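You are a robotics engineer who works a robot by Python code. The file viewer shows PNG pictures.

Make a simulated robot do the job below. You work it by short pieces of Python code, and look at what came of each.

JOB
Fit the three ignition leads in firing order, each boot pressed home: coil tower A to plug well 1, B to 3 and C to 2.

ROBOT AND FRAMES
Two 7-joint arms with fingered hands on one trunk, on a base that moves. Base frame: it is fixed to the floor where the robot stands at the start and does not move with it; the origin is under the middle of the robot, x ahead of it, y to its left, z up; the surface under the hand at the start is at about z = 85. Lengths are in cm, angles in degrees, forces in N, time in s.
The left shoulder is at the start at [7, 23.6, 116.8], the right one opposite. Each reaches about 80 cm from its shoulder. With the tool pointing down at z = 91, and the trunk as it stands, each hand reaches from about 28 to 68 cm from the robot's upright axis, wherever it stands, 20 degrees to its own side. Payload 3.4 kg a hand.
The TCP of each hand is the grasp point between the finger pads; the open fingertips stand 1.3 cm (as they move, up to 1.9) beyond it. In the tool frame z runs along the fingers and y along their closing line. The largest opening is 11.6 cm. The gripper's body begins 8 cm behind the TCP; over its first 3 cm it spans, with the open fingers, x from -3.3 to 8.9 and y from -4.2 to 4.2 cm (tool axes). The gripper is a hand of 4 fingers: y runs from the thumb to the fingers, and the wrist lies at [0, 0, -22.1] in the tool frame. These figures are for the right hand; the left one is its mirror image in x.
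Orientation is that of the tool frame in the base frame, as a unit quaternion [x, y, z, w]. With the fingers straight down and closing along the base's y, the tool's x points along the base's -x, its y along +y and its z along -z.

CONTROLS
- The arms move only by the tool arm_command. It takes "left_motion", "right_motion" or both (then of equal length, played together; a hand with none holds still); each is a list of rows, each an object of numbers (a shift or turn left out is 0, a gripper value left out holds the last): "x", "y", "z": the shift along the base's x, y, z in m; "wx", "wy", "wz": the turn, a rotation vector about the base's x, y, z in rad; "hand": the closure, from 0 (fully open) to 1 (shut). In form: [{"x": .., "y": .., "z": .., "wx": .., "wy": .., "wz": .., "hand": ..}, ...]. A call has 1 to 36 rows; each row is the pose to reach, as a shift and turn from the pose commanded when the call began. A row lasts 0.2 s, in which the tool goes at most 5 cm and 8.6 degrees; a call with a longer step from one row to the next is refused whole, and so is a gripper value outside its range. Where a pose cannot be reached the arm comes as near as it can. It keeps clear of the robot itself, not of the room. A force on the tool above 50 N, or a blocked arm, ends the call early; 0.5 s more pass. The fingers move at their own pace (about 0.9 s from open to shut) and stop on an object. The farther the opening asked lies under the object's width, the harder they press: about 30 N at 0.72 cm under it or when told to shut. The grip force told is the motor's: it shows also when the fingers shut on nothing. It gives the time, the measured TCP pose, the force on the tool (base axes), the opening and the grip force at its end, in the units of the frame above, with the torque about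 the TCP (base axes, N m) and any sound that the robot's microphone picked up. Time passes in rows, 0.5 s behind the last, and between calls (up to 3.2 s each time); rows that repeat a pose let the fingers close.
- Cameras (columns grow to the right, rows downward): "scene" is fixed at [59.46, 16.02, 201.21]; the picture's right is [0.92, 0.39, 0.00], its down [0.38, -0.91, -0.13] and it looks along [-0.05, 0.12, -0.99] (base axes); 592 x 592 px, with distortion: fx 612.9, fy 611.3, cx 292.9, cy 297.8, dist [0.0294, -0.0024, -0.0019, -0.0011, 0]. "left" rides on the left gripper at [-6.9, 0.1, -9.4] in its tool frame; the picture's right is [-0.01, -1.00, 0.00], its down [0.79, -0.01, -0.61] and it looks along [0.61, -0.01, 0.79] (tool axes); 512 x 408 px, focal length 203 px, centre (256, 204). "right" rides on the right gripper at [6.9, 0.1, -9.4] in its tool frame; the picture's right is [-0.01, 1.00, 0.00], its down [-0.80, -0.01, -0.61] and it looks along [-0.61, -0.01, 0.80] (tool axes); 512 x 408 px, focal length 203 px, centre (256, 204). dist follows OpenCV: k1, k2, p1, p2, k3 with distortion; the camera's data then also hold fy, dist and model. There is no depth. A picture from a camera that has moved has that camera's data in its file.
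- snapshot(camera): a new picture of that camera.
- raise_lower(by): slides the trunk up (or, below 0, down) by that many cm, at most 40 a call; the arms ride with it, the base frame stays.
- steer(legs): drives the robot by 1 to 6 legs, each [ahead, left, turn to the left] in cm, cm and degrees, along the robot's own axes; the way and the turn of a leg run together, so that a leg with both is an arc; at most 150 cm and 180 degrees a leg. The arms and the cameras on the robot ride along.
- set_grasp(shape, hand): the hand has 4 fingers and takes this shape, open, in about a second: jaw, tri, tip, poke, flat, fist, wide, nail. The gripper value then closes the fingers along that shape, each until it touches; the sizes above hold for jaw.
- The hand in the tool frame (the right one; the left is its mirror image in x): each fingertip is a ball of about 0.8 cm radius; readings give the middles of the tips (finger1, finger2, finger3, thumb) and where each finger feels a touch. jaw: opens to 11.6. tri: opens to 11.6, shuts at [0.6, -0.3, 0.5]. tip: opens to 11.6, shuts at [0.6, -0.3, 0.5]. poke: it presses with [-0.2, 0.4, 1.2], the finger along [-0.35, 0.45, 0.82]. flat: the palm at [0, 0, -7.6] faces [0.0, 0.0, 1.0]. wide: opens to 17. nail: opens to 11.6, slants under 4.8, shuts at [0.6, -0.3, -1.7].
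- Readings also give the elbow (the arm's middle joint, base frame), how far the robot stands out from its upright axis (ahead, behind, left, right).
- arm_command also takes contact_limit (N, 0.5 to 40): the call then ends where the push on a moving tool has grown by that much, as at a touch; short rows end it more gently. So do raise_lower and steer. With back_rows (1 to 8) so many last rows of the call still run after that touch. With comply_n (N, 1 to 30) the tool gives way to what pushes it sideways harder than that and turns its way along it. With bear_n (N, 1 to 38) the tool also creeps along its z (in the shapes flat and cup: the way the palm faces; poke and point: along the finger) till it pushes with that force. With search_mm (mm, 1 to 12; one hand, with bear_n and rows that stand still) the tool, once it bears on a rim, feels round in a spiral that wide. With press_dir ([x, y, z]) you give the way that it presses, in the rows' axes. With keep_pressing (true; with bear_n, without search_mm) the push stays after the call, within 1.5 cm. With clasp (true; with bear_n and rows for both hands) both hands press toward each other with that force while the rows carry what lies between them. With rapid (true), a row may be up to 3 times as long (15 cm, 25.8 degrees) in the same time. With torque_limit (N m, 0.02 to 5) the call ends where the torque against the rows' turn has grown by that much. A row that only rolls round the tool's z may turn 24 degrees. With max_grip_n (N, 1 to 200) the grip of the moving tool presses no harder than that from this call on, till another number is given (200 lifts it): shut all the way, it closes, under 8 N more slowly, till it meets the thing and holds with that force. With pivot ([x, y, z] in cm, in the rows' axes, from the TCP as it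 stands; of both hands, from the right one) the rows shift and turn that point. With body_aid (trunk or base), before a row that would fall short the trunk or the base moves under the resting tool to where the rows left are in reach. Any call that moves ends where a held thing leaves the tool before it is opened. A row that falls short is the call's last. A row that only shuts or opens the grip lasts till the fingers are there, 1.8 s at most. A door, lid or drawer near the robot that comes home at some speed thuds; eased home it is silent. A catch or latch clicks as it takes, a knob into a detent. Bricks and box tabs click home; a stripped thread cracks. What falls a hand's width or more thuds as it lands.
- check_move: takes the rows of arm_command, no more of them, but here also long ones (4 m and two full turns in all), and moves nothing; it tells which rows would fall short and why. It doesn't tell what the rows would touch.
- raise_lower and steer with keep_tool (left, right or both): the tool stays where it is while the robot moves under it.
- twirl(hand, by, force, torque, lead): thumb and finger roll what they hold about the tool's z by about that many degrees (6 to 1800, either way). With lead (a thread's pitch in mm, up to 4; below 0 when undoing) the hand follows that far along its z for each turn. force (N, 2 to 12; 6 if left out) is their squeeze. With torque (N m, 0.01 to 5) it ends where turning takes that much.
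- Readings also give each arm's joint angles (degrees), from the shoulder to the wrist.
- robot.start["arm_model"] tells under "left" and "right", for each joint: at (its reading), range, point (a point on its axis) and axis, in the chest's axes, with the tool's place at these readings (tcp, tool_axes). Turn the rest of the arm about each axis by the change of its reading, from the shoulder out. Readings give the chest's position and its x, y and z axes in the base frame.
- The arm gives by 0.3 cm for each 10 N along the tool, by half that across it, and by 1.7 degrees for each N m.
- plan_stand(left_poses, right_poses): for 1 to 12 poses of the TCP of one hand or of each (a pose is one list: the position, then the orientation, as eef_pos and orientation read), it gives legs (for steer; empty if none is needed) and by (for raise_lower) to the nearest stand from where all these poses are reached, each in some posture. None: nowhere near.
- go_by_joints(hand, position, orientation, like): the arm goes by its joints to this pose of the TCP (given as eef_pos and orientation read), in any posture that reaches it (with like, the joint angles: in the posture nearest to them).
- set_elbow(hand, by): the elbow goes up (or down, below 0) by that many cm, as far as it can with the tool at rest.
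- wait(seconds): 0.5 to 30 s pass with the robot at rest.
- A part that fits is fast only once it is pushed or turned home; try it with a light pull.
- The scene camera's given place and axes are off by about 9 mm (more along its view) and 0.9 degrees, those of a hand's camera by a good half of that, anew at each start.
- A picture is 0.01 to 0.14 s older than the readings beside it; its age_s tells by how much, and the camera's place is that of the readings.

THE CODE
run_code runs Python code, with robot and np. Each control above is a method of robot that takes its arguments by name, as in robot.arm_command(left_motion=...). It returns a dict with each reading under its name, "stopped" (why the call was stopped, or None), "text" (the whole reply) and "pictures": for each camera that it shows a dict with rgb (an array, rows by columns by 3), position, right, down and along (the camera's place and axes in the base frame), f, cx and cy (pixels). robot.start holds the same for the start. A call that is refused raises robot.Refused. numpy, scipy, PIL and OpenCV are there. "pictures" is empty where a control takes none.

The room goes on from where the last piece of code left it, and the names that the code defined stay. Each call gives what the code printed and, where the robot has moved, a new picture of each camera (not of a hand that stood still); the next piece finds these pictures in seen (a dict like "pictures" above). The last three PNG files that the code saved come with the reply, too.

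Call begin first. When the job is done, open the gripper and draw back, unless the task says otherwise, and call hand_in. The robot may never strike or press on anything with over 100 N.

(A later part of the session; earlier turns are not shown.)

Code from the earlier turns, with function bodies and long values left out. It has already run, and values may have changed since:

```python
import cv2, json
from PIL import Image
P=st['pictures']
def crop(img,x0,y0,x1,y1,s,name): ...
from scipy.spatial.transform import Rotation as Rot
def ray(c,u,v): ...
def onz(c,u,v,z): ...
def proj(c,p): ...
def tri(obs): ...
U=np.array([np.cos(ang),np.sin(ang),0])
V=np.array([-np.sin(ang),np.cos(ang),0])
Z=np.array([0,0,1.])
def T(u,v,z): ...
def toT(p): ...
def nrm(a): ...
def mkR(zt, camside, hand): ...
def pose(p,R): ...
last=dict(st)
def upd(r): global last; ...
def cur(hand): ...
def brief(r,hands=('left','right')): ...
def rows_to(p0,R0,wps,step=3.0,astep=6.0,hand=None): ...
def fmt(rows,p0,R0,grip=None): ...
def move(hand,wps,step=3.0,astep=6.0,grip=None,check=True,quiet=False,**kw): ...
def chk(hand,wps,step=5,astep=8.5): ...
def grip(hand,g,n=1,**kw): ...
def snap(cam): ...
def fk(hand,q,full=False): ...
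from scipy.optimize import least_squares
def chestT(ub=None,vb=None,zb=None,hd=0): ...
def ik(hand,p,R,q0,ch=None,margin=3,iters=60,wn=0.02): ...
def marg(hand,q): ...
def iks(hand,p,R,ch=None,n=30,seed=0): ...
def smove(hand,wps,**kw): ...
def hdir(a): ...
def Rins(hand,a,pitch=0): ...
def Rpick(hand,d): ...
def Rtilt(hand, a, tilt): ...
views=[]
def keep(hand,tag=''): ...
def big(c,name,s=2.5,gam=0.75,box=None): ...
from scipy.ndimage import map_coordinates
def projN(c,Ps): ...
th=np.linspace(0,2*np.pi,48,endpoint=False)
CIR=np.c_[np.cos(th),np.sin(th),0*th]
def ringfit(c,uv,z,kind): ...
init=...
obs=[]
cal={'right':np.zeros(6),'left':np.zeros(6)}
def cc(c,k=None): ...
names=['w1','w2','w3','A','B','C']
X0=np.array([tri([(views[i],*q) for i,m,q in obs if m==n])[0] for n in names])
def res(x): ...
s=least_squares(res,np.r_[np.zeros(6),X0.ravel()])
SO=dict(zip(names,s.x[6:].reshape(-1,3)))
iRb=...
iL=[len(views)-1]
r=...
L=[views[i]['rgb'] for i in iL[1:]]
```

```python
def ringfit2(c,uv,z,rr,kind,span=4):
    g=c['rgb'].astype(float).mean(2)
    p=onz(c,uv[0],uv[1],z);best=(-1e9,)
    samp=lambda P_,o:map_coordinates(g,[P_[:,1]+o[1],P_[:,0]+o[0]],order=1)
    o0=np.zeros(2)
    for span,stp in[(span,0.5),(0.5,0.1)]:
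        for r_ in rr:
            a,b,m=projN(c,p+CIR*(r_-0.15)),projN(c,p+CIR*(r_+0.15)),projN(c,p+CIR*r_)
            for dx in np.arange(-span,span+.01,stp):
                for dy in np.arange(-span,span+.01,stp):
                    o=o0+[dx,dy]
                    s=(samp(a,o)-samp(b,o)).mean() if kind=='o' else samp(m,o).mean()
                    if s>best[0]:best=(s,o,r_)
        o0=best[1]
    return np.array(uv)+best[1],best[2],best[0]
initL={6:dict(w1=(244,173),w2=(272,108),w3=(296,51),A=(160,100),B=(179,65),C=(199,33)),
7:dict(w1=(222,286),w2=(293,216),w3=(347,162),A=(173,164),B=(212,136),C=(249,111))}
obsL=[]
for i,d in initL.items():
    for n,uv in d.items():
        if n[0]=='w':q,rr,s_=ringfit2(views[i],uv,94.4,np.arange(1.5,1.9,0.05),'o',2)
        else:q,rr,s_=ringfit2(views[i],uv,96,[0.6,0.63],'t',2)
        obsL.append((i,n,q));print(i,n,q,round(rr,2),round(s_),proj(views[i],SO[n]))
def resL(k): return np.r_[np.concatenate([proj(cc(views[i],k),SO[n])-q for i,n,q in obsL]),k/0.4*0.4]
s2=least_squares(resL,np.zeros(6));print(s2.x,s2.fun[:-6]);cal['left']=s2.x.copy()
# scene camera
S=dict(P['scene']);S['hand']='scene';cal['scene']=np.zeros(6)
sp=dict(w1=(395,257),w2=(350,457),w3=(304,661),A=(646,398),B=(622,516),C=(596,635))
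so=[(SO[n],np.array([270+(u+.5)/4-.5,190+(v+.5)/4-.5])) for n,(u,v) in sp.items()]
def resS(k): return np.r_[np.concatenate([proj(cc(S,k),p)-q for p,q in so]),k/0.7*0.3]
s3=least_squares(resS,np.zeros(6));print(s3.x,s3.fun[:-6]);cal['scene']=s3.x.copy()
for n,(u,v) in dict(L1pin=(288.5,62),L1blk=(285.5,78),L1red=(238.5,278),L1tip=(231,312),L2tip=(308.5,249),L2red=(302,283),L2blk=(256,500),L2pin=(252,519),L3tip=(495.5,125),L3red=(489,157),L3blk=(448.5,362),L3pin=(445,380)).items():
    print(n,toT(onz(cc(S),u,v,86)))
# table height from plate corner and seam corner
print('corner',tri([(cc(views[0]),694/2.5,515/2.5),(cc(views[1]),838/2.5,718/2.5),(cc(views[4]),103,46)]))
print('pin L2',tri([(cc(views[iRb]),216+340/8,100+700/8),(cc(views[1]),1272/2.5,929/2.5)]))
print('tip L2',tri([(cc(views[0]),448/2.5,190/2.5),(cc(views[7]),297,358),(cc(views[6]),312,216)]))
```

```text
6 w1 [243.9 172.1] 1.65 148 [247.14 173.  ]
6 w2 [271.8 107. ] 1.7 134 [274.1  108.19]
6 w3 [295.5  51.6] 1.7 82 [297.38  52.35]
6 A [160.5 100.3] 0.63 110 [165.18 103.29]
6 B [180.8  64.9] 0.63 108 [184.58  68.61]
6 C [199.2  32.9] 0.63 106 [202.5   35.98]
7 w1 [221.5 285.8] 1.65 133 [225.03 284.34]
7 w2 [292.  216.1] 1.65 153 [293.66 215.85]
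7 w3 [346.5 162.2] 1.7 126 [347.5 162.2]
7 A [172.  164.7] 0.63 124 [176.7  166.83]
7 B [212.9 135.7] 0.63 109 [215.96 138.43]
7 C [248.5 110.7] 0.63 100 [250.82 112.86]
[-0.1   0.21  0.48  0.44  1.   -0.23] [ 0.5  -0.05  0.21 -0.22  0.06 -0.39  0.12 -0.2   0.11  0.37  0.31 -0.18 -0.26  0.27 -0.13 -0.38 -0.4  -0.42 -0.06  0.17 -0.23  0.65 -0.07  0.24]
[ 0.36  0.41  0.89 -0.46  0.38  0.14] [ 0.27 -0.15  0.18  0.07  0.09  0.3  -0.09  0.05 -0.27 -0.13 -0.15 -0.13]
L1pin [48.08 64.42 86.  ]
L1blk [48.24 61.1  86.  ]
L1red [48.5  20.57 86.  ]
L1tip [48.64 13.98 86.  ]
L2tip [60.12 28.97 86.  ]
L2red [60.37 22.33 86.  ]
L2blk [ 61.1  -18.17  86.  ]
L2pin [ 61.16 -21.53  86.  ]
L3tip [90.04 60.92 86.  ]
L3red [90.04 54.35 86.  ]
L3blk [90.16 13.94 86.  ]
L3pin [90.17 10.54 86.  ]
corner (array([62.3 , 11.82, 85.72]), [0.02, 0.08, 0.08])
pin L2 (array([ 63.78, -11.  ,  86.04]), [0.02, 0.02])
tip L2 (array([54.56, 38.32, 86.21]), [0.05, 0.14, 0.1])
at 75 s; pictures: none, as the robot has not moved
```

```python
c=cc(views[iRb])
f=lambda u,v,z:toT(onz(c,216+(u+.5)/8-.5,100+(v+.5)/8-.5,z))
for n,a in dict(bodyL=(243,380,86.8),bodyR=(435,380,86.8),reartop=(338,352,87.0),fronttop=(340,597,86.9),rearbot=(338,292,85.2),pinL=(298,650,86),pinR=(381,650,86),pintip=(340,712,86.45),relief=(333,208,86.3),cabL=(293,150,86),cabR=(362,150,86)).items(): print(n,f(*a))
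# plan postures
for h,p,R in [('left',T(48.2,59.3,92),Rpick('left',V)),('right',T(48.5,22.5,92),Rpick('right',-V)),('left',SO['A']+3.8*Z,Rins('left',-60)),('right',SO['w1']+4*Z,Rins('right',55))]:
    print(h);
    for s_ in iks(h,p,R,n=30)[:8]: print('  ',round(s_[0]),s_[1].round(),toT(s_[2]).round())
```

```text
bodyL [ 59.86 -16.96  86.8 ]
bodyR [ 61.95 -16.97  86.8 ]
reartop [ 60.89 -16.58  87.  ]
fronttop [ 60.92 -19.56  86.9 ]
rearbot [ 60.92 -16.54  85.2 ]
pinL [ 60.41 -20.81  86.  ]
pinR [ 61.47 -20.82  86.  ]
pintip [ 60.94 -21.45  86.45]
relief [ 60.85 -15.29  86.3 ]
cabL [ 60.43 -14.79  86.  ]
cabR [ 61.16 -14.79  86.  ]
left
   15 [  80.  101.  -87.  129.  -92.   84. -152.] [ 20.  71. 118.]
   15 [ 15. 114. -32. 129. 100. -64.  27.] [ 22.  69. 127.]
   15 [ 77. 101. -84. 129.  88. -83.  28.] [ 20.  71. 118.]
   14 [ 132.  106. -133.  129.  -99.   95. -153.] [ 20.  70. 112.]
   13 [-53.  75.  51. 129.  82. -93.  27.] [ 20.  71. 113.]
   10 [ -27.   65.   32.  129.   74. -105.   24.] [ 20.  69. 107.]
   8 [ -25.   64.   30.  129. -107.  107. -156.] [ 20.  69. 106.]
   6 [ -22.   61.   29.  129.   71. -109.   23.] [ 20.  68. 105.]
right
   31 [  97.   14. -101.  113.  -87.   79.  -82.] [ 50.  -7. 120.]
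   30 [ 117.    7. -116.  113.  -71.   61.  -86.] [ 48.  -5. 128.]
   20 [  79.   15.  -86.  113. -100.   95.  -83.] [ 49.  -8. 112.]
   3 [  60.   11.  -71.  113. -114.  112.  -88.] [ 47.  -6. 104.]
   3 [  60.   11.  -71.  113.   66. -112.   92.] [ 47.  -6. 104.]
left
   44 [ 42.  21. -33.  66. 120. -42.   8.] [42. 52. 99.]
   38 [ 44.  23. -38.  66. 126. -40.   6.] [ 42.  53. 100.]
   37 [ 38.  14. -21.  66. 106. -48.  12.] [41. 49. 98.]
   32 [  76.   35. -100.   66.   31.   34.  140.] [ 46.  57. 111.]
   31 [ 37.   8. -12.  66.  96. -54.  13.] [41. 47. 97.]
   31 [ 37.   8. -11.  66.  95. -54.  14.] [41. 47. 97.]
   25 [ 36.   2.  -3.  66.  86. -59.  14.] [41. 44. 96.]
   23 [ 70.  35. -88.  66.  16.  32. 149.] [ 45.  57. 109.]
right
   46 [ 39.  27. -62.  98.  14.  -5. 122.] [ 40. -14.  98.]
   46 [ 58.  32. -85.  98. 117.  14.  35.] [ 44. -16. 104.]
   46 [ 32.  23. -53.  98.  54.  -9.  75.] [ 38. -12.  96.]
   41 [ 26.  18. -45.  98.  64. -16.  58.] [ 36. -10.  94.]
   39 [ 24.  16. -43.  98.  65. -18.  55.] [ 36. -10.  93.]
   39 [  32.   23.  -53.   98. -125.   10. -106.] [ 38. -12.  96.]
   33 [  63.   32.  -91.   98.  -65.  -18. -139.] [ 45. -16. 106.]
   28 [  16.    5.  -30.   98. -115.   29. -139.] [33. -5. 91.]
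at 75 s; pictures: none, as the robot has not moved
```

```python
r=smove('left',[(T(68,34,107),Rtilt('left',-70,50)),(T(56,55,112),Rtilt('left',-60,10))])
R=Rpick('left',V)
r=upd(robot.go_by_joints(hand='left',position=list(map(float,T(51,58,104))),orientation=list(map(float,R.as_quat())),like=[90,90,-92,125,90,-85,35]))
brief(r,('left',))
r=smove('right',[(T(58,-10,100),None),(T(50,22.5,99),Rpick('right',-V))])
```

```text
t 78.6 stopped: None
  left T [ 55.9   54.98 112.1 ] F [-0.1, -0.2, -0.9] tq [0.04, 0.01, 0.01] w 11.58 g 0.0 q [4.1, 131.3, 2.2, 108.1, -41.1, 76.3, -136.5]
   left joints allow a turn about the tool's z of : [50.0, -320.0]
  err [-0.09 -0.04  0.1 ] 0.47
t 82.5 stopped: None
  left T [ 51.02  57.9  104.1 ] F [-0.1, 0.3, 0.6] tq [-0.01, 0.02, -0.03] w 11.58 g 0.0 q [35.9, 91.3, -17.6, 121.0, 100.7, -105.0, 31.6]
t 86.4 stopped: None
  right T [50.   22.47 99.  ] F [0.6, -0.2, -0.4] tq [0.03, 0.0, -0.01] w 11.45 g 0.1 q [111.9, 14.5, -100.3, 109.5, 108.7, -79.1, 91.5]
   right joints allow a turn about the tool's z of : [110.0, -260.0]
  err [ 0.01 -0.03  0.  ] 0.04
at 86 s; pictures: scene, right, left
```

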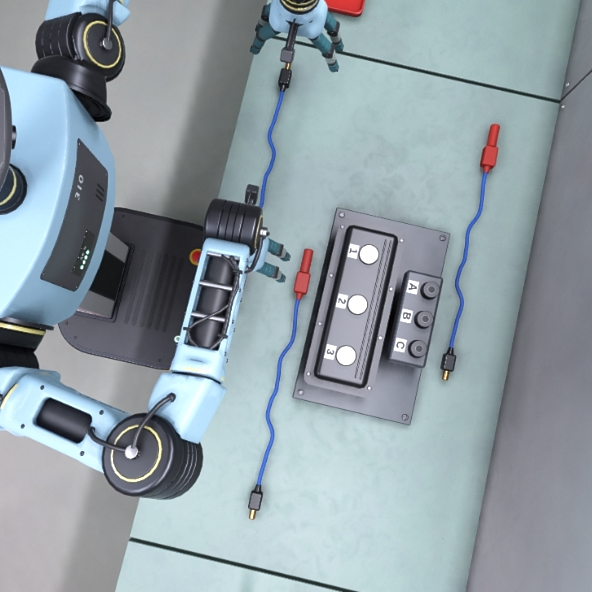

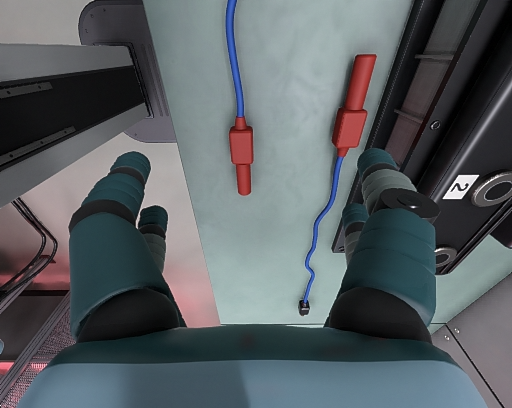

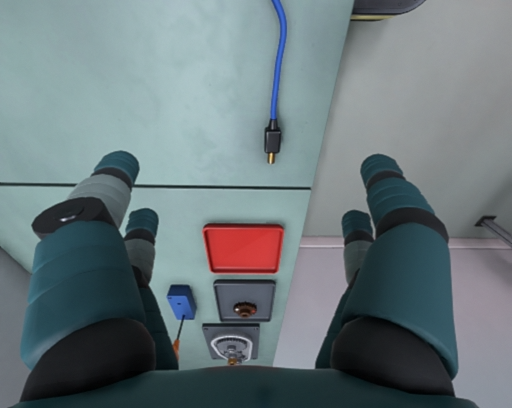

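```python
i1=keep('right');i2=keep('left')
r=smove('right',[(T(48.5,22.5,90.5),Rpick('right',-V))],grip=0.55)
r=smove('left',[(T(48.2,59.3,90.5),Rpick('left',V))],grip=0.55)
i3=keep('right');i4=keep('left')
BOOT={'blk':dict(L=3.0,W=2.05,H=2.0,pl=1.9,pr=0.52,rl=1.2,r0=0.65,r1=0.42),'red':dict(L=4.0,W=2.4,H=2.2,pl=4.6,pr=0.86,rl=1.3,r0=0.75,r1=0.45)}
def wire(kind,Ps,d,w):
    b=BOOT[kind];d=nrm(d);w=nrm(w-d*(w@d));h=np.cross(d,w);L=[]
    cs=[(1,1),(1,-1),(-1,-1),(-1,1),(1,1)]
    for s_ in(0,-b['L']): L.append(np.array([Ps+d*s_+w*a*b['W']/2+h*c_*b['H']/2 for a,c_ in cs]))
    for a,c_ in cs[:4]: L.append(np.array([Ps+d*s_+w*a*b['W']/2+h*c_*b['H']/2 for s_ in(0,-b['L'])]))
    t=np.linspace(0,2*np.pi,25)
    for s_,rr in[(b['pl'],b['pr']),(0,b['pr']),(-b['L']-b['rl'],b['r1'])]:
        L.append(Ps+d*s_+rr*(np.cos(t)[:,None]*w+np.sin(t)[:,None]*h))
    return L
def overlay(c,lines,ctr=None,half=50,s=8,gam=0.7,cols=None):
    c=cc(c)
    if ctr is None: ctr=projN(c,np.vstack(lines)).mean(0)
    x0,y0=int(ctr[0]-half),int(ctr[1]-half)
    pad=cv2.copyMakeBorder(c['rgb'],200,200,200,200,cv2.BORDER_CONSTANT)
    im=cv2.resize(pad[y0+200:y0+200+2*half,x0+200:x0+200+2*half],None,fx=s,fy=s,interpolation=cv2.INTER_CUBIC)
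    im=np.ascontiguousarray((255*(im/255.)**gam).astype(np.uint8))
    for j,l in enumerate(lines):
        q=(projN(c,l)-[x0,y0]+.5)*s-.5
        cv2.polylines(im,[np.round(q*16).astype(np.int32)],False,(0,255,0) if cols is None else cols[j],1,cv2.LINE_AA,4)
    print('crop origin',x0,y0,'scale',s)
    return im
def sv(name,*ims): Image.fromarray(np.hstack(ims)).save(name)
Wr=wire('red',T(48.55,18.6,86.1),-V,U);Wb=wire('blk',T(48.2,62.6,86.0),V,U)
sv('a.png',overlay(views[i1],Wr,s=7),overlay(views[i3],Wr,half=70,s=5))
sv('b.png',overlay(views[i2],Wb,half=35,s=10),overlay(views[i4],Wb,s=7))
```

```text
t 87.6 stopped: None
  right T [48.47 22.34 90.38] F [-0.1, -0.6, -0.1] tq [0.06, 0.0, 0.02] w 5.44 g 1.1 q [105.3, 11.8, -109.1, 112.9, 98.2, -69.8, 97.3]
   right joints allow a turn about the tool's z of : [100.0, -270.0]
  err [-0.01 -0.16 -0.12] 0.04
t 90.1 stopped: None
  left T [48.17 58.98 90.47] F [1.4, -0.2, -0.3] tq [-0.02, -0.02, 0.0] w 5.15 g 0.0 q [27.8, 105.8, -41.7, 129.0, 92.8, -71.2, 29.6]
   left joints allow a turn about the tool's z of : [200.0, -140.0]
  err [ 0.02 -0.32 -0.03] 0.3
crop origin 191 103 scale 7
crop origin 185 122 scale 5
crop origin 237 109 scale 10
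crop origin 202 140 scale 7
at 90 s; pictures: scene, right, left, a.png, b.png
```

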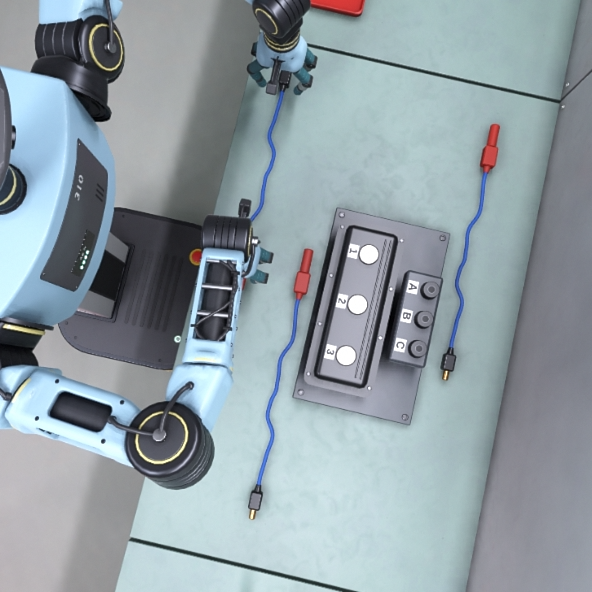

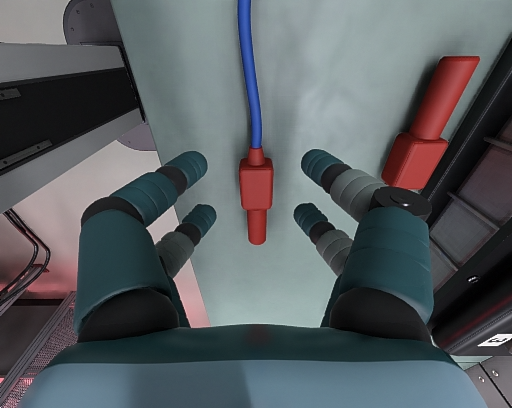

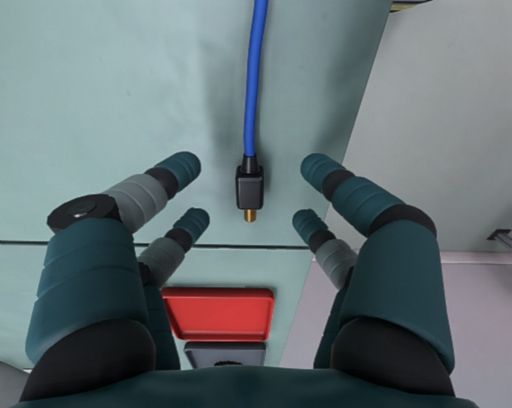

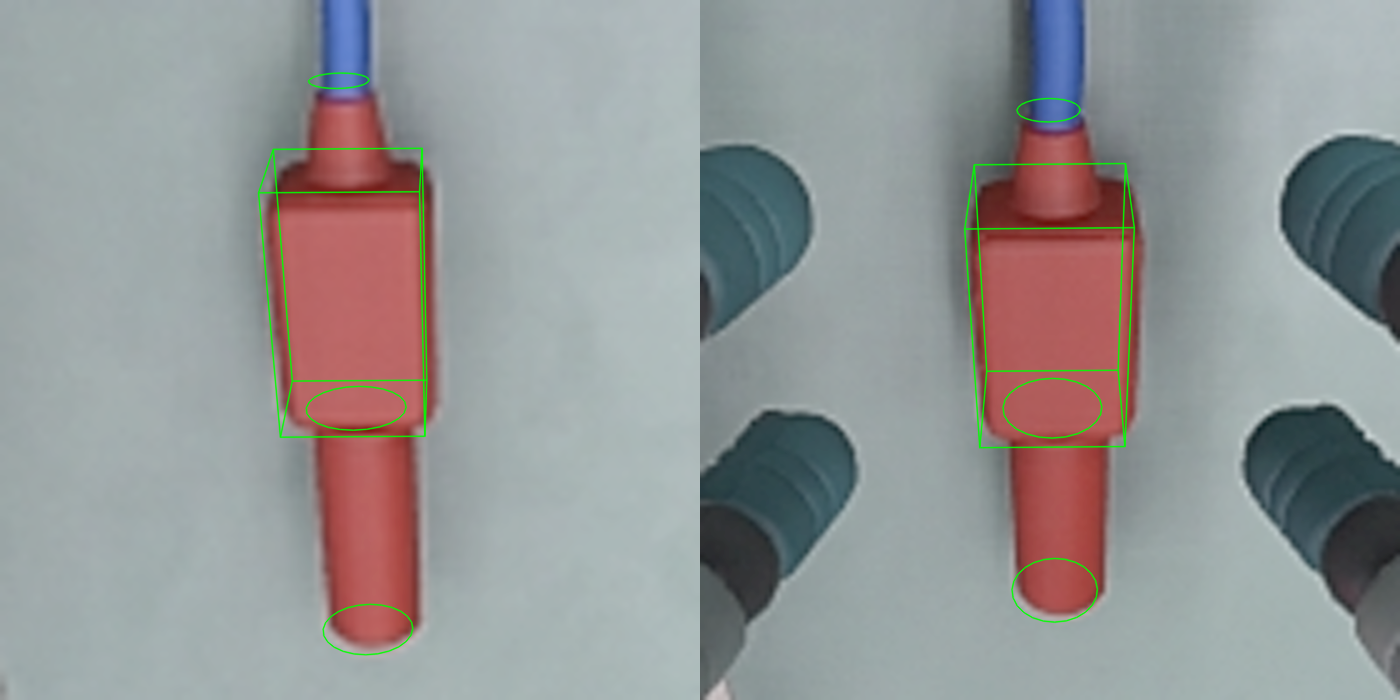

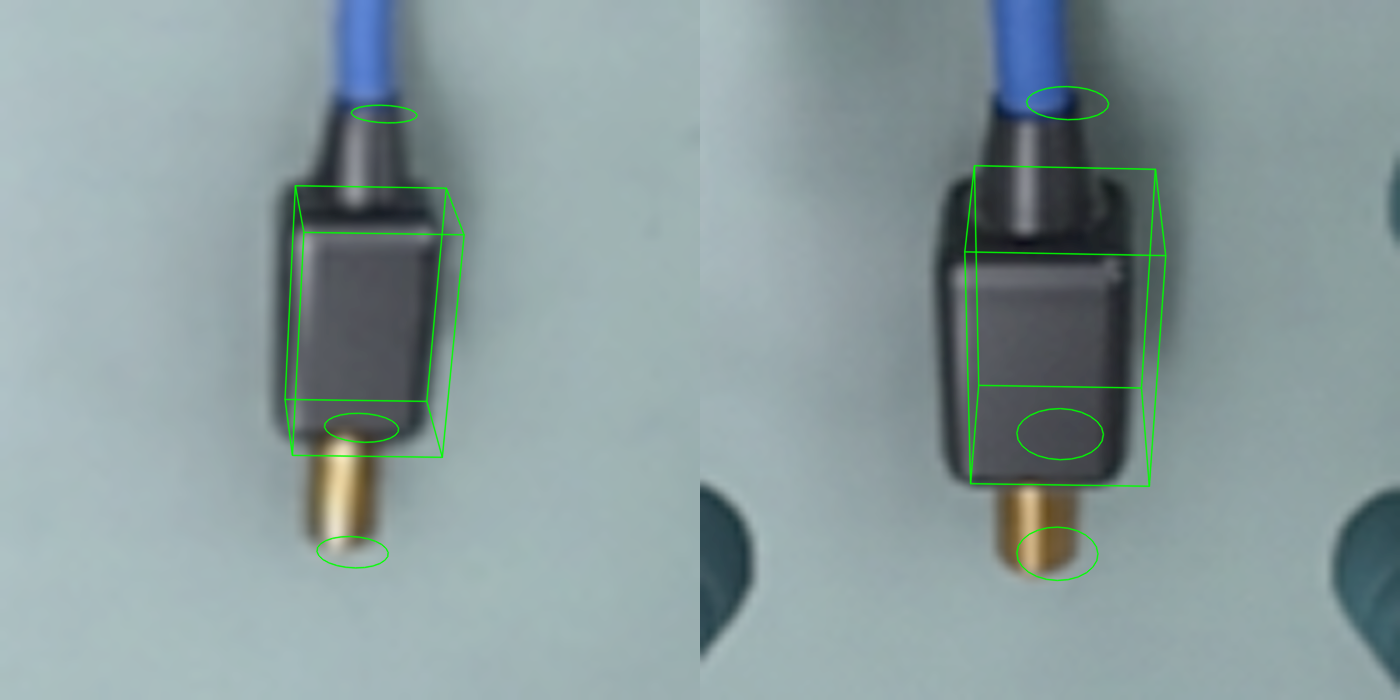

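```python
BOOT['red'].update(L=3.9,H=2.1,pl=4.5,rl=1.2)
r=smove('right',[(T(48.68,22.2,89),Rpick('right',-V))],grip=0.68)
r=smove('right',[(T(48.68,22.2,86.55),Rpick('right',-V))],step=1,contact_limit=6)
a=snap('right')['rgb']
def closeup(hand,g0,g1=1.0,n=4,**kw):
    rows=[dict(hand=float(g)) for g in np.linspace(g0,g1,n+1)[1:]]+[dict(hand=float(g1))]*2
    r=upd(robot.arm_command(**{hand+'_motion':rows},**kw));brief(r,(hand,));print(r[hand+'_fingertips']);return r
r=closeup('right',0.68)
i5=keep('right')
sv('a.png',a,views[i5]['rgb'])
big(views[i5],'b.png',6,0.7,(176,120,336,280))
```

```text
t 91.0 stopped: None
  right T [48.64 22.28 89.04] F [-0.3, 0.1, -0.6] tq [-0.02, -0.01, 0.01] w 3.24 g 0.0 q [103.8, 11.5, -110.6, 112.3, 96.4, -68.7, 97.3]
   right joints allow a turn about the tool's z of : [100.0, -270.0]
  err [-0.05  0.08  0.04] 0.04
t 92.5 stopped: None
  right T [48.91 22.31 86.56] F [-0.6, 0.4, 0.4] tq [0.0, -0.01, -0.01] w 3.59 g 0.1 q [101.2, 10.7, -113.0, 111.1, 93.2, -66.7, 97.7]
   right joints allow a turn about the tool's z of : [90.0, -270.0]
  err [0.21 0.15 0.01] 0.04
t 94.2 stopped: None
  right T [48.9  22.32 86.55] F [-0.1, -0.3, -0.4] tq [0.0, 0.0, 0.01] w 2.05 g 30.2 q [101.2, 10.7, -113.0, 111.1, 93.1, -66.6, 97.7]
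   left_mean force : [0.07, 0.01, -0.12]
   right_mean force : [0.05, 0.0, 0.28]
   right_touch : [[1.68, 0.33, 0.22], [-1.94, 1.32, 0.3], [-1.69, -1.24, 0.32], [1.46, -0.58, 0.31]]
   right joints allow a turn about the tool's z of : [90.0, -270.0]
[[1.94, 0.74, 0.16], [-1.92, 1.68, 0.33], [-1.86, -1.8, 0.43], [1.91, -1.08, 0.23]]
at 94 s; pictures: scene, right, a.png, b.png
```

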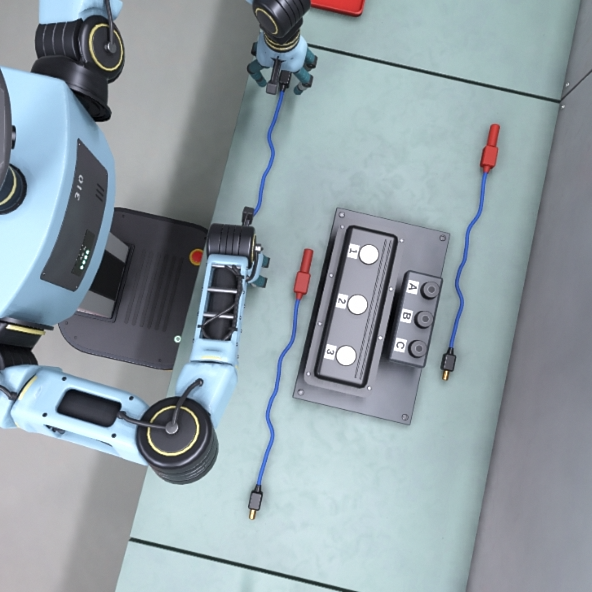

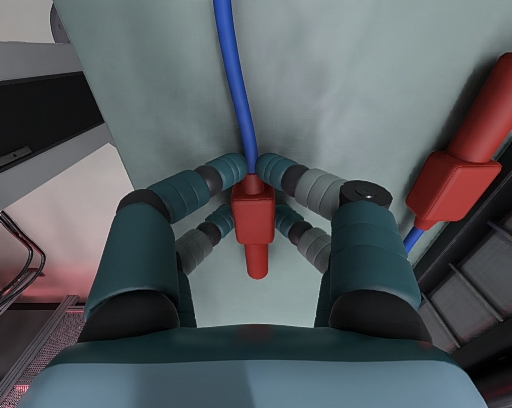

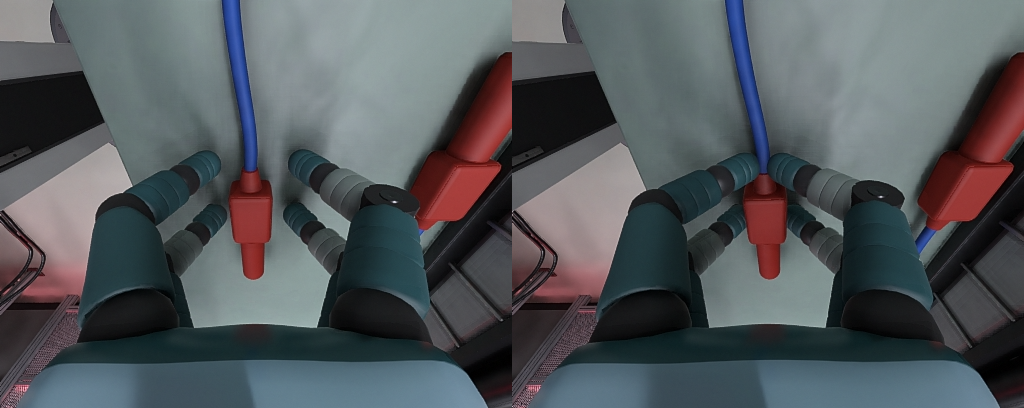

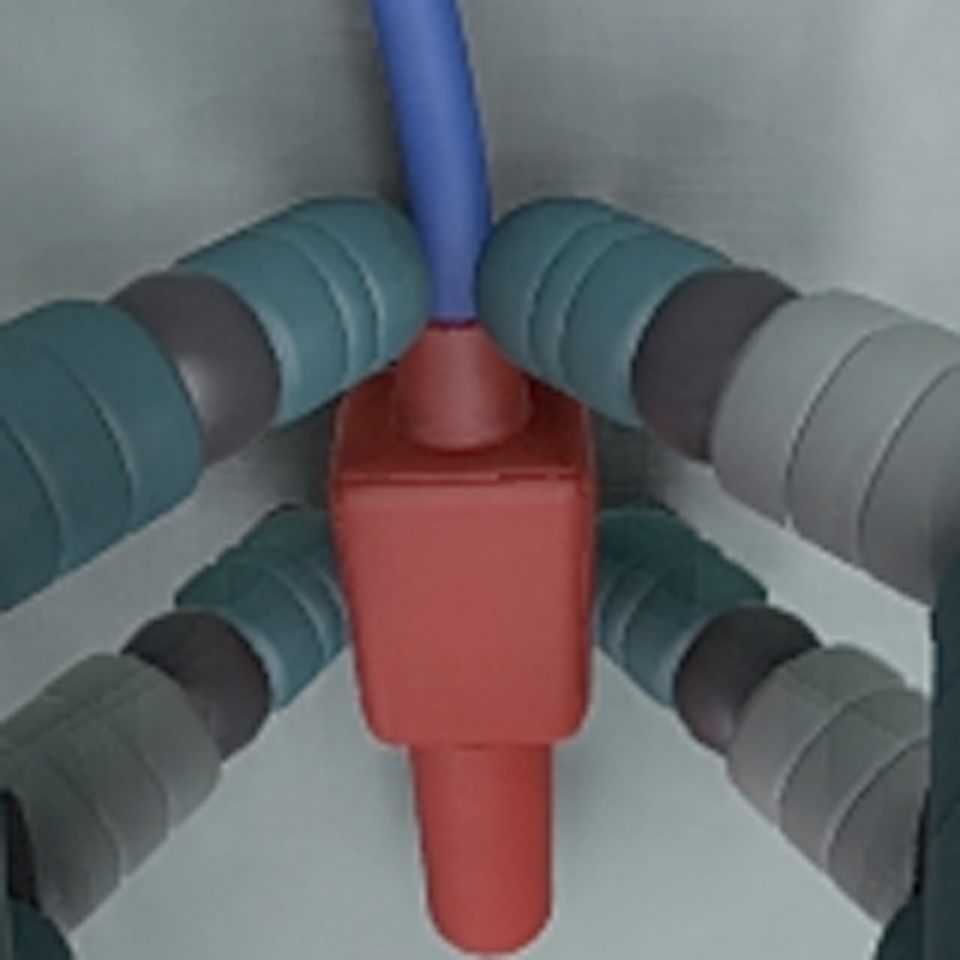

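```python
r=smove('left',[(T(48.45,59.35,88.5),Rpick('left',V))],grip=0.7)
r=smove('left',[(T(48.45,59.35,86.42),Rpick('left',V))],step=1,contact_limit=6)
i6=keep('left')
Wb=wire('blk',T(48.48,62.55,86.0),V,U)
def tipswire(hand):
    p,R=cur(hand);L=[]
    for t_ in last[hand+'_fingertips']:
        q=p+R.apply(t_);c=cc(views[-1]) ;dd=nrm(q-c['position']);a=nrm(np.cross(dd,[0.3,0.5,1]));b=np.cross(dd,a)
        t=np.linspace(0,2*np.pi,25);L.append(q+0.8*(np.cos(t)[:,None]*a+np.sin(t)[:,None]*b))
    return L
sv('a.png',overlay(views[i6],Wb+tipswire('left'),half=75,s=6))
```

```text
t 95.1 stopped: None
  left T [48.43 59.31 88.45] F [0.1, -0.8, -0.3] tq [0.0, 0.02, -0.01] w 3.04 g 0.0 q [25.9, 103.8, -43.3, 127.4, 89.9, -69.2, 29.1]
   right_touch : [[1.58, 0.26, 0.11], [-1.92, 1.24, 0.18], [-1.78, -1.34, 0.42], [1.43, -0.59, 0.27]]
   left joints allow a turn about the tool's z of : [200.0, -140.0]
  err [-0.02 -0.04 -0.05] 0.18
t 96.4 stopped: None
  left T [48.7  59.4  86.52] F [1.0, 0.4, -0.1] tq [0.04, -0.01, -0.01] w 3.49 g 0.0 q [24.0, 101.2, -44.5, 125.9, 86.6, -67.8, 29.8]
   right_touch : [[1.6, 0.38, 0.21], [-1.93, 1.32, 0.34], [-1.7, -1.32, 0.43], [1.42, -0.59, 0.27]]
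   left joints allow a turn about the tool's z of : [200.0, -140.0]
  err [0.23 0.1  0.1 ] 0.18
crop origin 180 130 scale 6
at 96 s; pictures: scene, left, a.png
```

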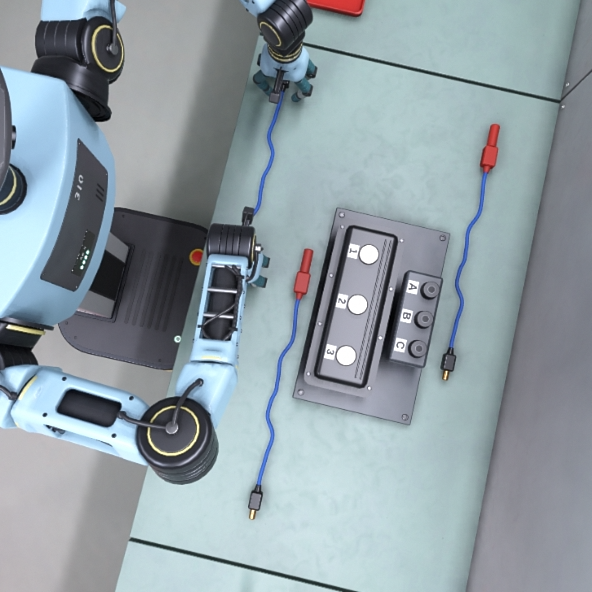

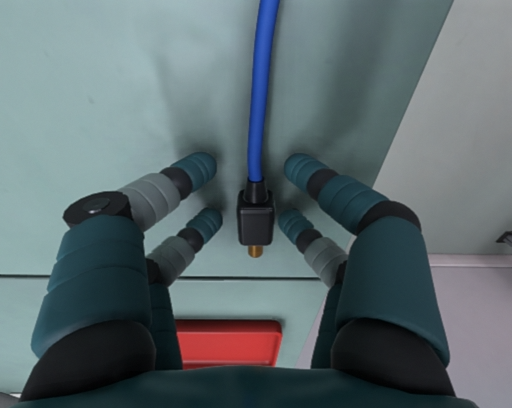

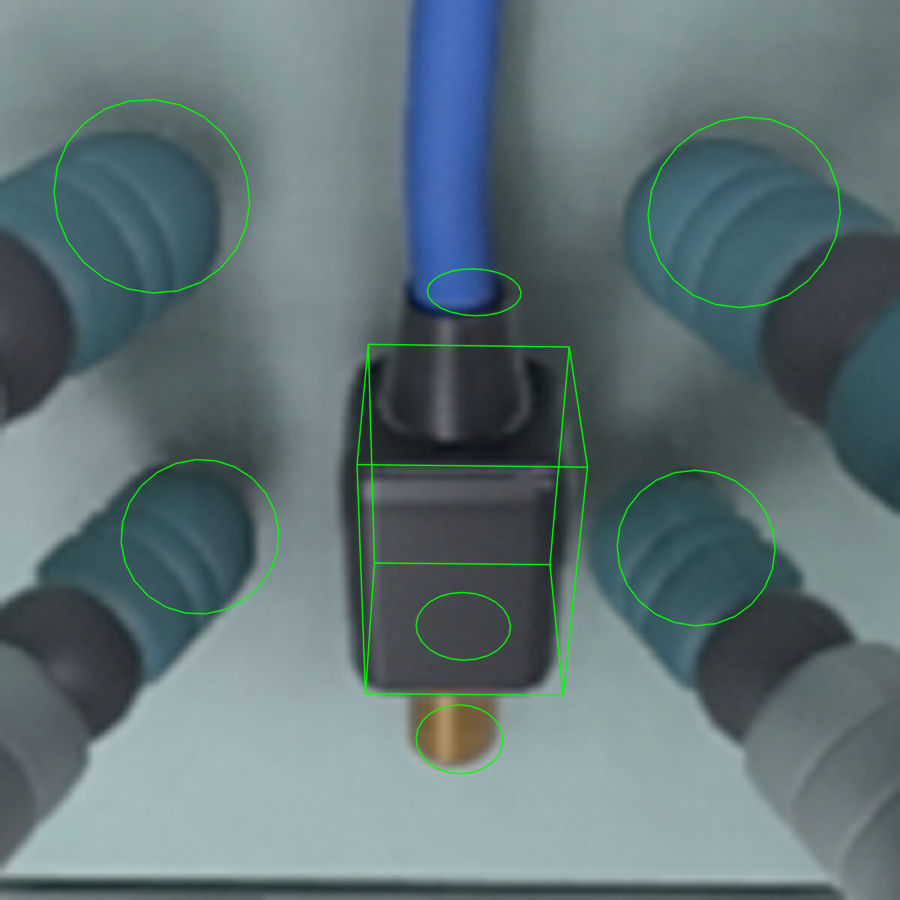

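```python
def ballcirc(c,q,r=0.8):
    dd=nrm(q-c['position']);a=nrm(np.cross(dd,[0.3,0.5,1]));b=np.cross(dd,a)
    t=np.linspace(0,2*np.pi,25);return q+r*(np.cos(t)[:,None]*a+np.sin(t)[:,None]*b)
tl=[];tr=[]
for i in range(6):
    r=upd(robot.wait(seconds=0.5));tl.append(r['left_fingertips']);tr.append(r['right_fingertips'])
tl=np.mean(tl,0);tr=np.mean(tr,0);print(tl,tr)
iR=keep('right');iLl=keep('left')
ims=[]
for i,t_ in[(iR,tr),(iLl,tl)]:
    c=views[i];ims.append(overlay(c,[ballcirc(cc(c),c['tcp']+c['R'].apply(q)) for q in t_],ctr=(253,200),half=70,s=5))
sv('a.png',*ims)
```

```text
[[-1.94  2.52  0.47]
 [ 1.9   2.53  0.53]
 [ 1.83 -2.58  0.36]
 [-1.89 -2.48  0.46]] [[ 1.93  0.82  0.  ]
 [-1.92  1.68  0.33]
 [-1.86 -1.8   0.43]
 [ 1.91 -1.08  0.23]]
crop origin 183 130 scale 5
crop origin 183 130 scale 5
at 99 s; pictures: scene, a.png
```

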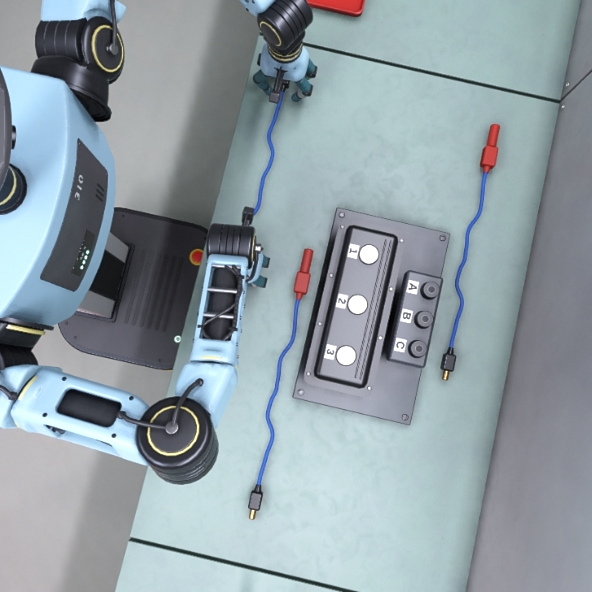

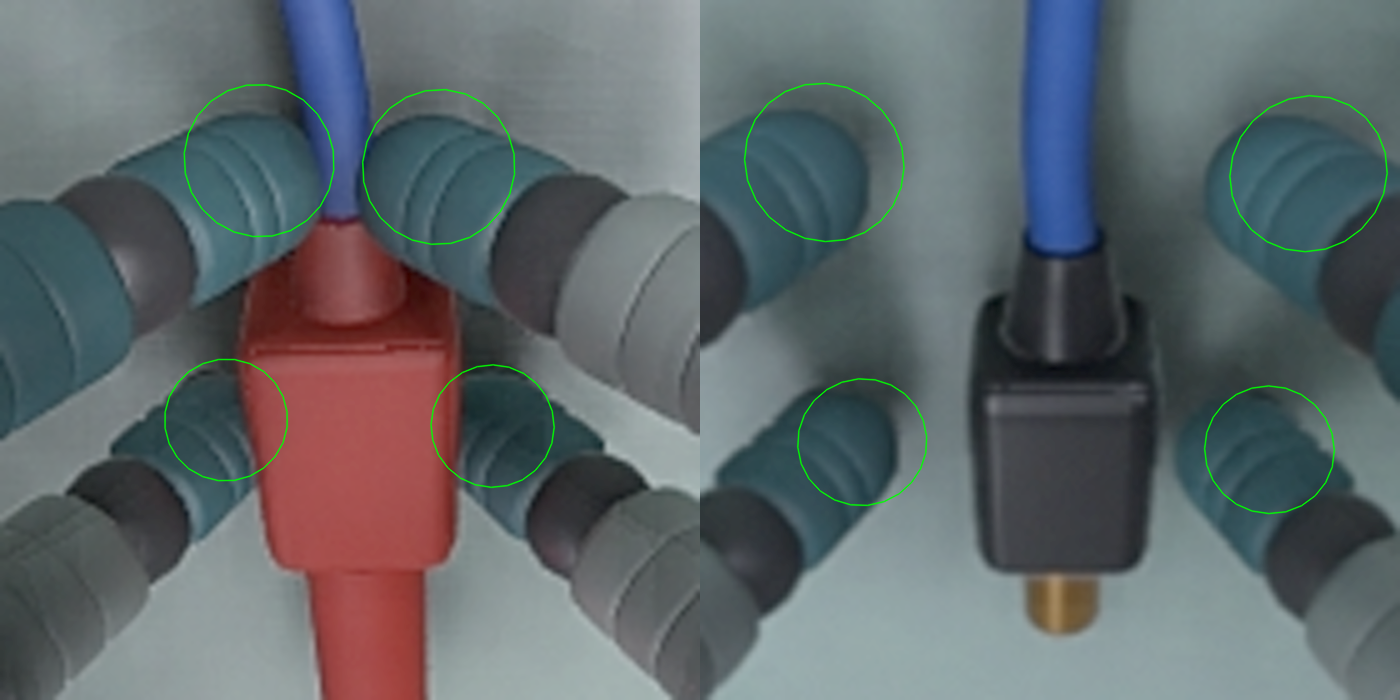

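```python
mid={'left':[((-1.9,0,0.45),250.1),((1.9,0,0.45),250.1)],'right':[((1.9,0,0.45),254.2),((-1.9,0,0.45),255.2)]}
allobs=list(obs)+list(obsL)
def recal(verbose=True):
    global SO
    ref={h:[v for v in views if v['hand']==h][0] for h in mid}
    def res(x):
        k={'right':x[:6],'left':x[6:12]};X=x[12:].reshape(-1,3)
        o=[proj(cc(views[i],k[views[i]['hand']]),X[names.index(n)])-q for i,n,q in allobs]
        for h in mid:
            c=ref[h]
            o.append([proj(cc(c,k[h]),c['tcp']+c['R'].apply(p))[0]-u for p,u in mid[h]])
        return np.r_[np.concatenate(o),x[:12]/0.4*0.4]
    s=least_squares(res,np.r_[cal['right'],cal['left'],np.array([SO[n] for n in names]).ravel()])
    cal['right'],cal['left']=s.x[:6].copy(),s.x[6:12].copy();SO=dict(zip(names,s.x[12:].reshape(-1,3)))
    if verbose:
        print(cal,np.sqrt((s.fun[:-12]**2).mean()));print(np.array([toT(SO[n]) for n in names]));print(s.fun[:-12].reshape(-1,2).T)
recal()
c=cc(views[iLl]);print('boot',toT(onz(c,255.3,225,87)),'tcp',toT(cur('left')[0]))
```

```text
{'right': array([-0.11,  0.2 , -0.3 , -0.04,  0.8 ,  0.03]), 'left': array([ 0.11,  0.21,  0.44,  0.5 ,  0.62, -0.11]), 'scene': array([ 0.36,  0.41,  0.89, -0.46,  0.38,  0.14])} 0.2997703972185814
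[[70.68 28.76 94.37]
 [70.61 19.65 94.44]
 [70.54 10.52 94.48]
 [82.25 24.74 96.13]
 [82.19 19.54 96.18]
 [82.16 14.34 96.22]]
[[-0.31 -0.54 -0.6   0.14  0.27  0.49 -0.02  0.3   0.32  0.18  0.13  0.11  0.03 -0.07 -0.13  0.11  0.19  0.09  0.29 -0.24  0.41  0.52 -0.25  0.07
   0.14  0.45  0.11 -0.04  0.25  0.26  0.23 -0.36 -0.32 -0.3  -0.1  -0.15 -0.2   0.12 -0.24]
 [ 0.22  0.14  0.19  0.04  0.08  0.   -0.63 -0.7  -0.58  0.24  0.35  0.61  0.4  -0.08 -0.22 -0.01 -0.14 -0.16 -0.1   0.24  0.14 -0.55 -0.07  0.23
   0.17 -0.06 -0.14 -0.4   0.01  0.07 -0.09  0.23 -0.18 -0.44  0.34  0.4   0.1   0.07 -0.83]]
boot [48.51 60.96 87.  ] tcp [48.62 59.53 86.4 ]
at 99 s; pictures: none, as the robot has not moved
```

```python
r=move('left',[(T(48.5,59.4,86.38),None)])
r=closeup('left',0.7)
i7=keep('left')
big(views[i7],'b.png',6,0.7,(172,120,332,280))
```

```text
t 100.3 stopped: None
  left T [48.57 59.24 86.41] F [-0.1, 0.8, 0.3] tq [0.0, 0.03, 0.01] w 3.49 g 0.1 q [24.0, 101.4, -44.6, 126.2, 86.4, -67.6, 30.0]
   right_touch : [[1.65, 0.32, 0.21], [-1.92, 1.32, 0.29], [-1.79, -1.25, 0.39], [1.43, -0.58, 0.32]]
   left joints allow a turn about the tool's z of : [200.0, -140.0]
  err [ 0.09 -0.14  0.03] 0.0
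t 102.0 stopped: None
  left T [48.58 59.24 86.41] F [0.1, 0.4, 0.4] tq [-0.01, -0.01, 0.03] w 2.05 g 29.9 q [24.0, 101.4, -44.6, 126.2, 86.4, -67.6, 30.1]
   left_mean force : [0.33, 0.38, -0.07]
   left_touch : [None, [1.9, 1.13, 0.28], [1.79, -1.15, 0.27], None]
   right_mean force : [-0.07, -0.06, 0.08]
   right_touch : [[1.61, 0.31, 0.21], [-1.83, 1.3, 0.25], [-1.78, -1.27, 0.46], [1.49, -0.58, 0.4]]
   left joints allow a turn about the tool's z of : [200.0, -140.0]
[[-1.92, 0.92, 0.09], [1.91, 1.52, 0.26], [1.95, -1.58, 0.32], [-1.9, -1.16, 0.15]]
at 102 s; pictures: scene, left, b.png
```

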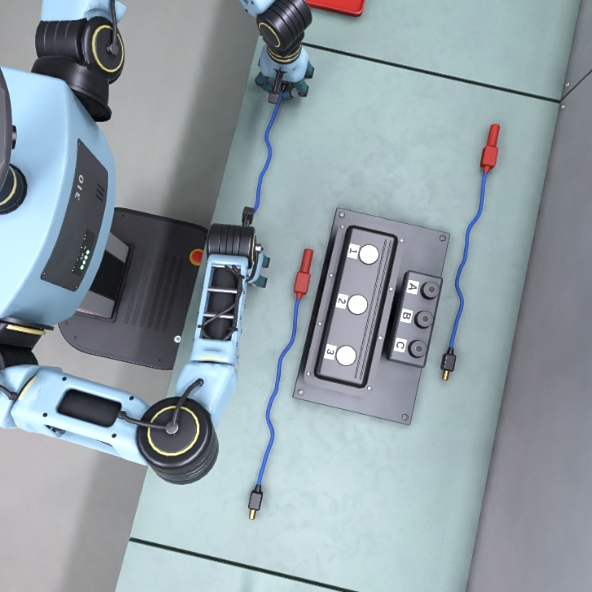

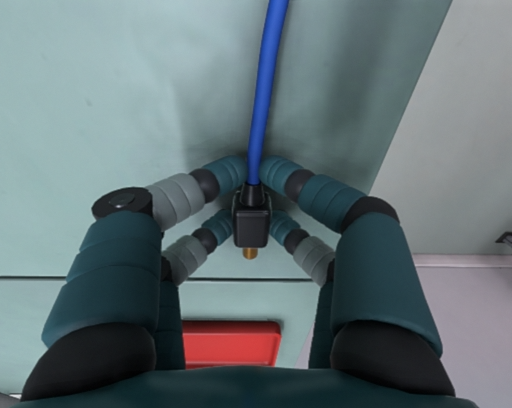

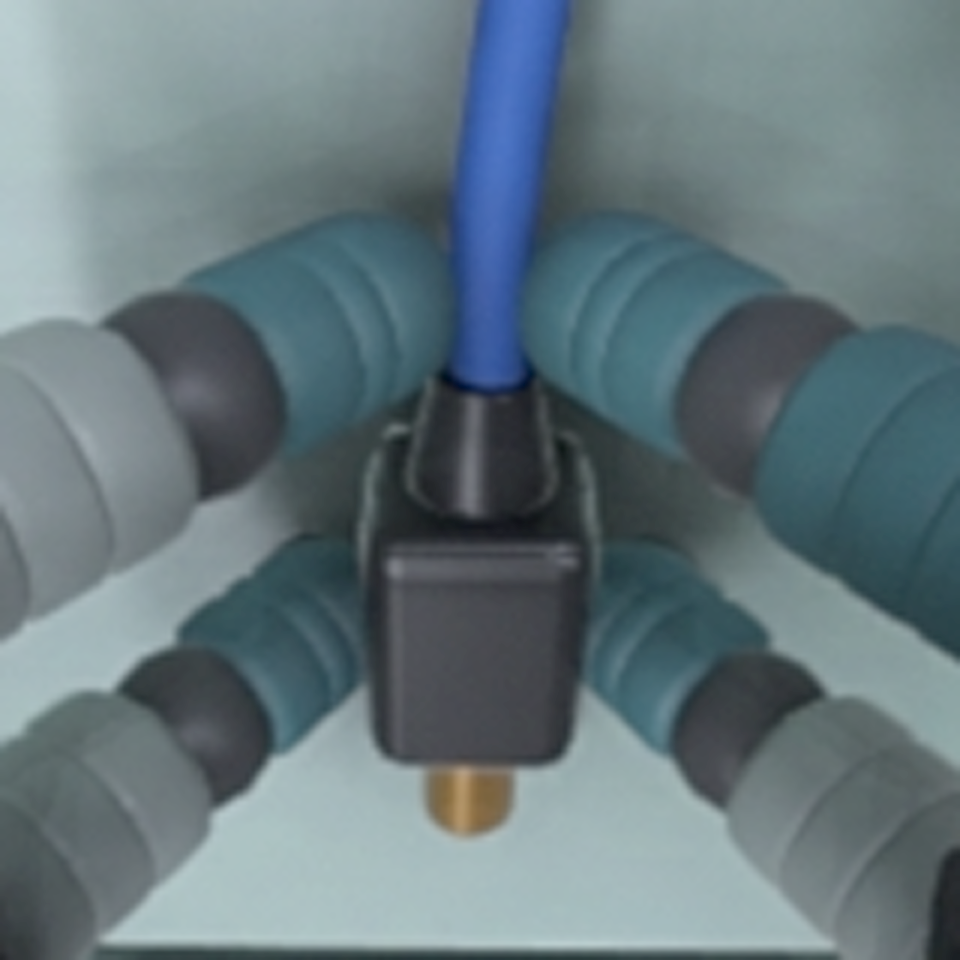

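```python
def rows2(wl,wr,step=2.5,astep=6):
    (pl,Rl_),(pr,Rr)=cur('left'),cur('right');L=[];Rr_=[]
    for (a,A),(b,B) in zip(wl,wr):
        a=pl if a is None else a;A=Rl_ if A is None else A;b=pr if b is None else b;B=Rr if B is None else B
        va=(A*Rl_.inv()).as_rotvec();vb=(B*Rr.inv()).as_rotvec()
        n=int(np.ceil(max(1e-6,np.linalg.norm(a-pl)/step,np.linalg.norm(b-pr)/step,np.degrees(np.linalg.norm(va))/astep,np.degrees(np.linalg.norm(vb))/astep)))
        for i in range(1,n+1):
            L.append((pl+(a-pl)*i/n,Rot.from_rotvec(va*i/n)*Rl_));Rr_.append((pr+(b-pr)*i/n,Rot.from_rotvec(vb*i/n)*Rr))
        pl,Rl_,pr,Rr=a,A,b,B
    return L,Rr_
def move2(wl,wr,step=2.5,astep=6,dry=False,**kw):
    L,Rr=rows2(wl,wr,step,astep)
    assert len(L)<=36,len(L)
    a=dict(left_motion=fmt(L,*cur('left')),right_motion=fmt(Rr,*cur('right')))
    t=robot.check_move(**a)['text']
    if dry or 'short' in t: print('NOT MOVED',t);return None
    r=upd(robot.arm_command(**a,**kw));brief(r);return r
r=move2([(T(48.6,58.8,88),None),(T(50,57,97),None)],[(T(48.9,22.8,88.1),None),(T(50,24.5,97),None)],step=1.5)
print(r['left_fingertips'],r['right_fingertips'])
a=big(snap('left'),'a.png',5,0.7,(172,120,332,290));b=big(snap('right'),'b.png',5,0.7,(176,120,336,290));sv('c.png',a,b)
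import os;os.remove('a.png');os.remove('b.png')
```

```text
t 104.5 stopped: None
  left T [50.12 57.11 96.9 ] F [0.8, 0.4, -0.4] tq [0.03, -0.02, 0.02] w 2.02 g 30.8 q [31.8, 99.7, -29.7, 127.7, 97.8, -86.9, 32.2]
  right T [49.84 24.43 97.1 ] F [1.6, 0.0, -0.2] tq [-0.04, -0.02, -0.02] w 2.06 g 29.8 q [110.1, 10.3, -101.8, 106.9, 106.9, -77.0, 92.9]
   left_touch : [None, [1.96, 1.09, 0.24], [1.84, -1.12, 0.29], None]
   right_touch : [[1.58, 0.34, 0.27], [-1.97, 1.25, 0.31], [-1.83, -1.32, 0.35], [1.46, -0.61, 0.31]]
   left joints allow a turn about the tool's z of : [200.0, -140.0]
   right joints allow a turn about the tool's z of : [110.0, -260.0]
[[-1.92, 0.92, 0.09], [1.91, 1.52, 0.26], [1.95, -1.58, 0.32], [-1.81, -1.2, 0.18]] [[1.93, 0.82, 0.0], [-1.92, 1.68, 0.33], [-1.86, -1.8, 0.43], [1.91, -1.08, 0.23]]
at 104 s; pictures: scene, right, left, c.png
```

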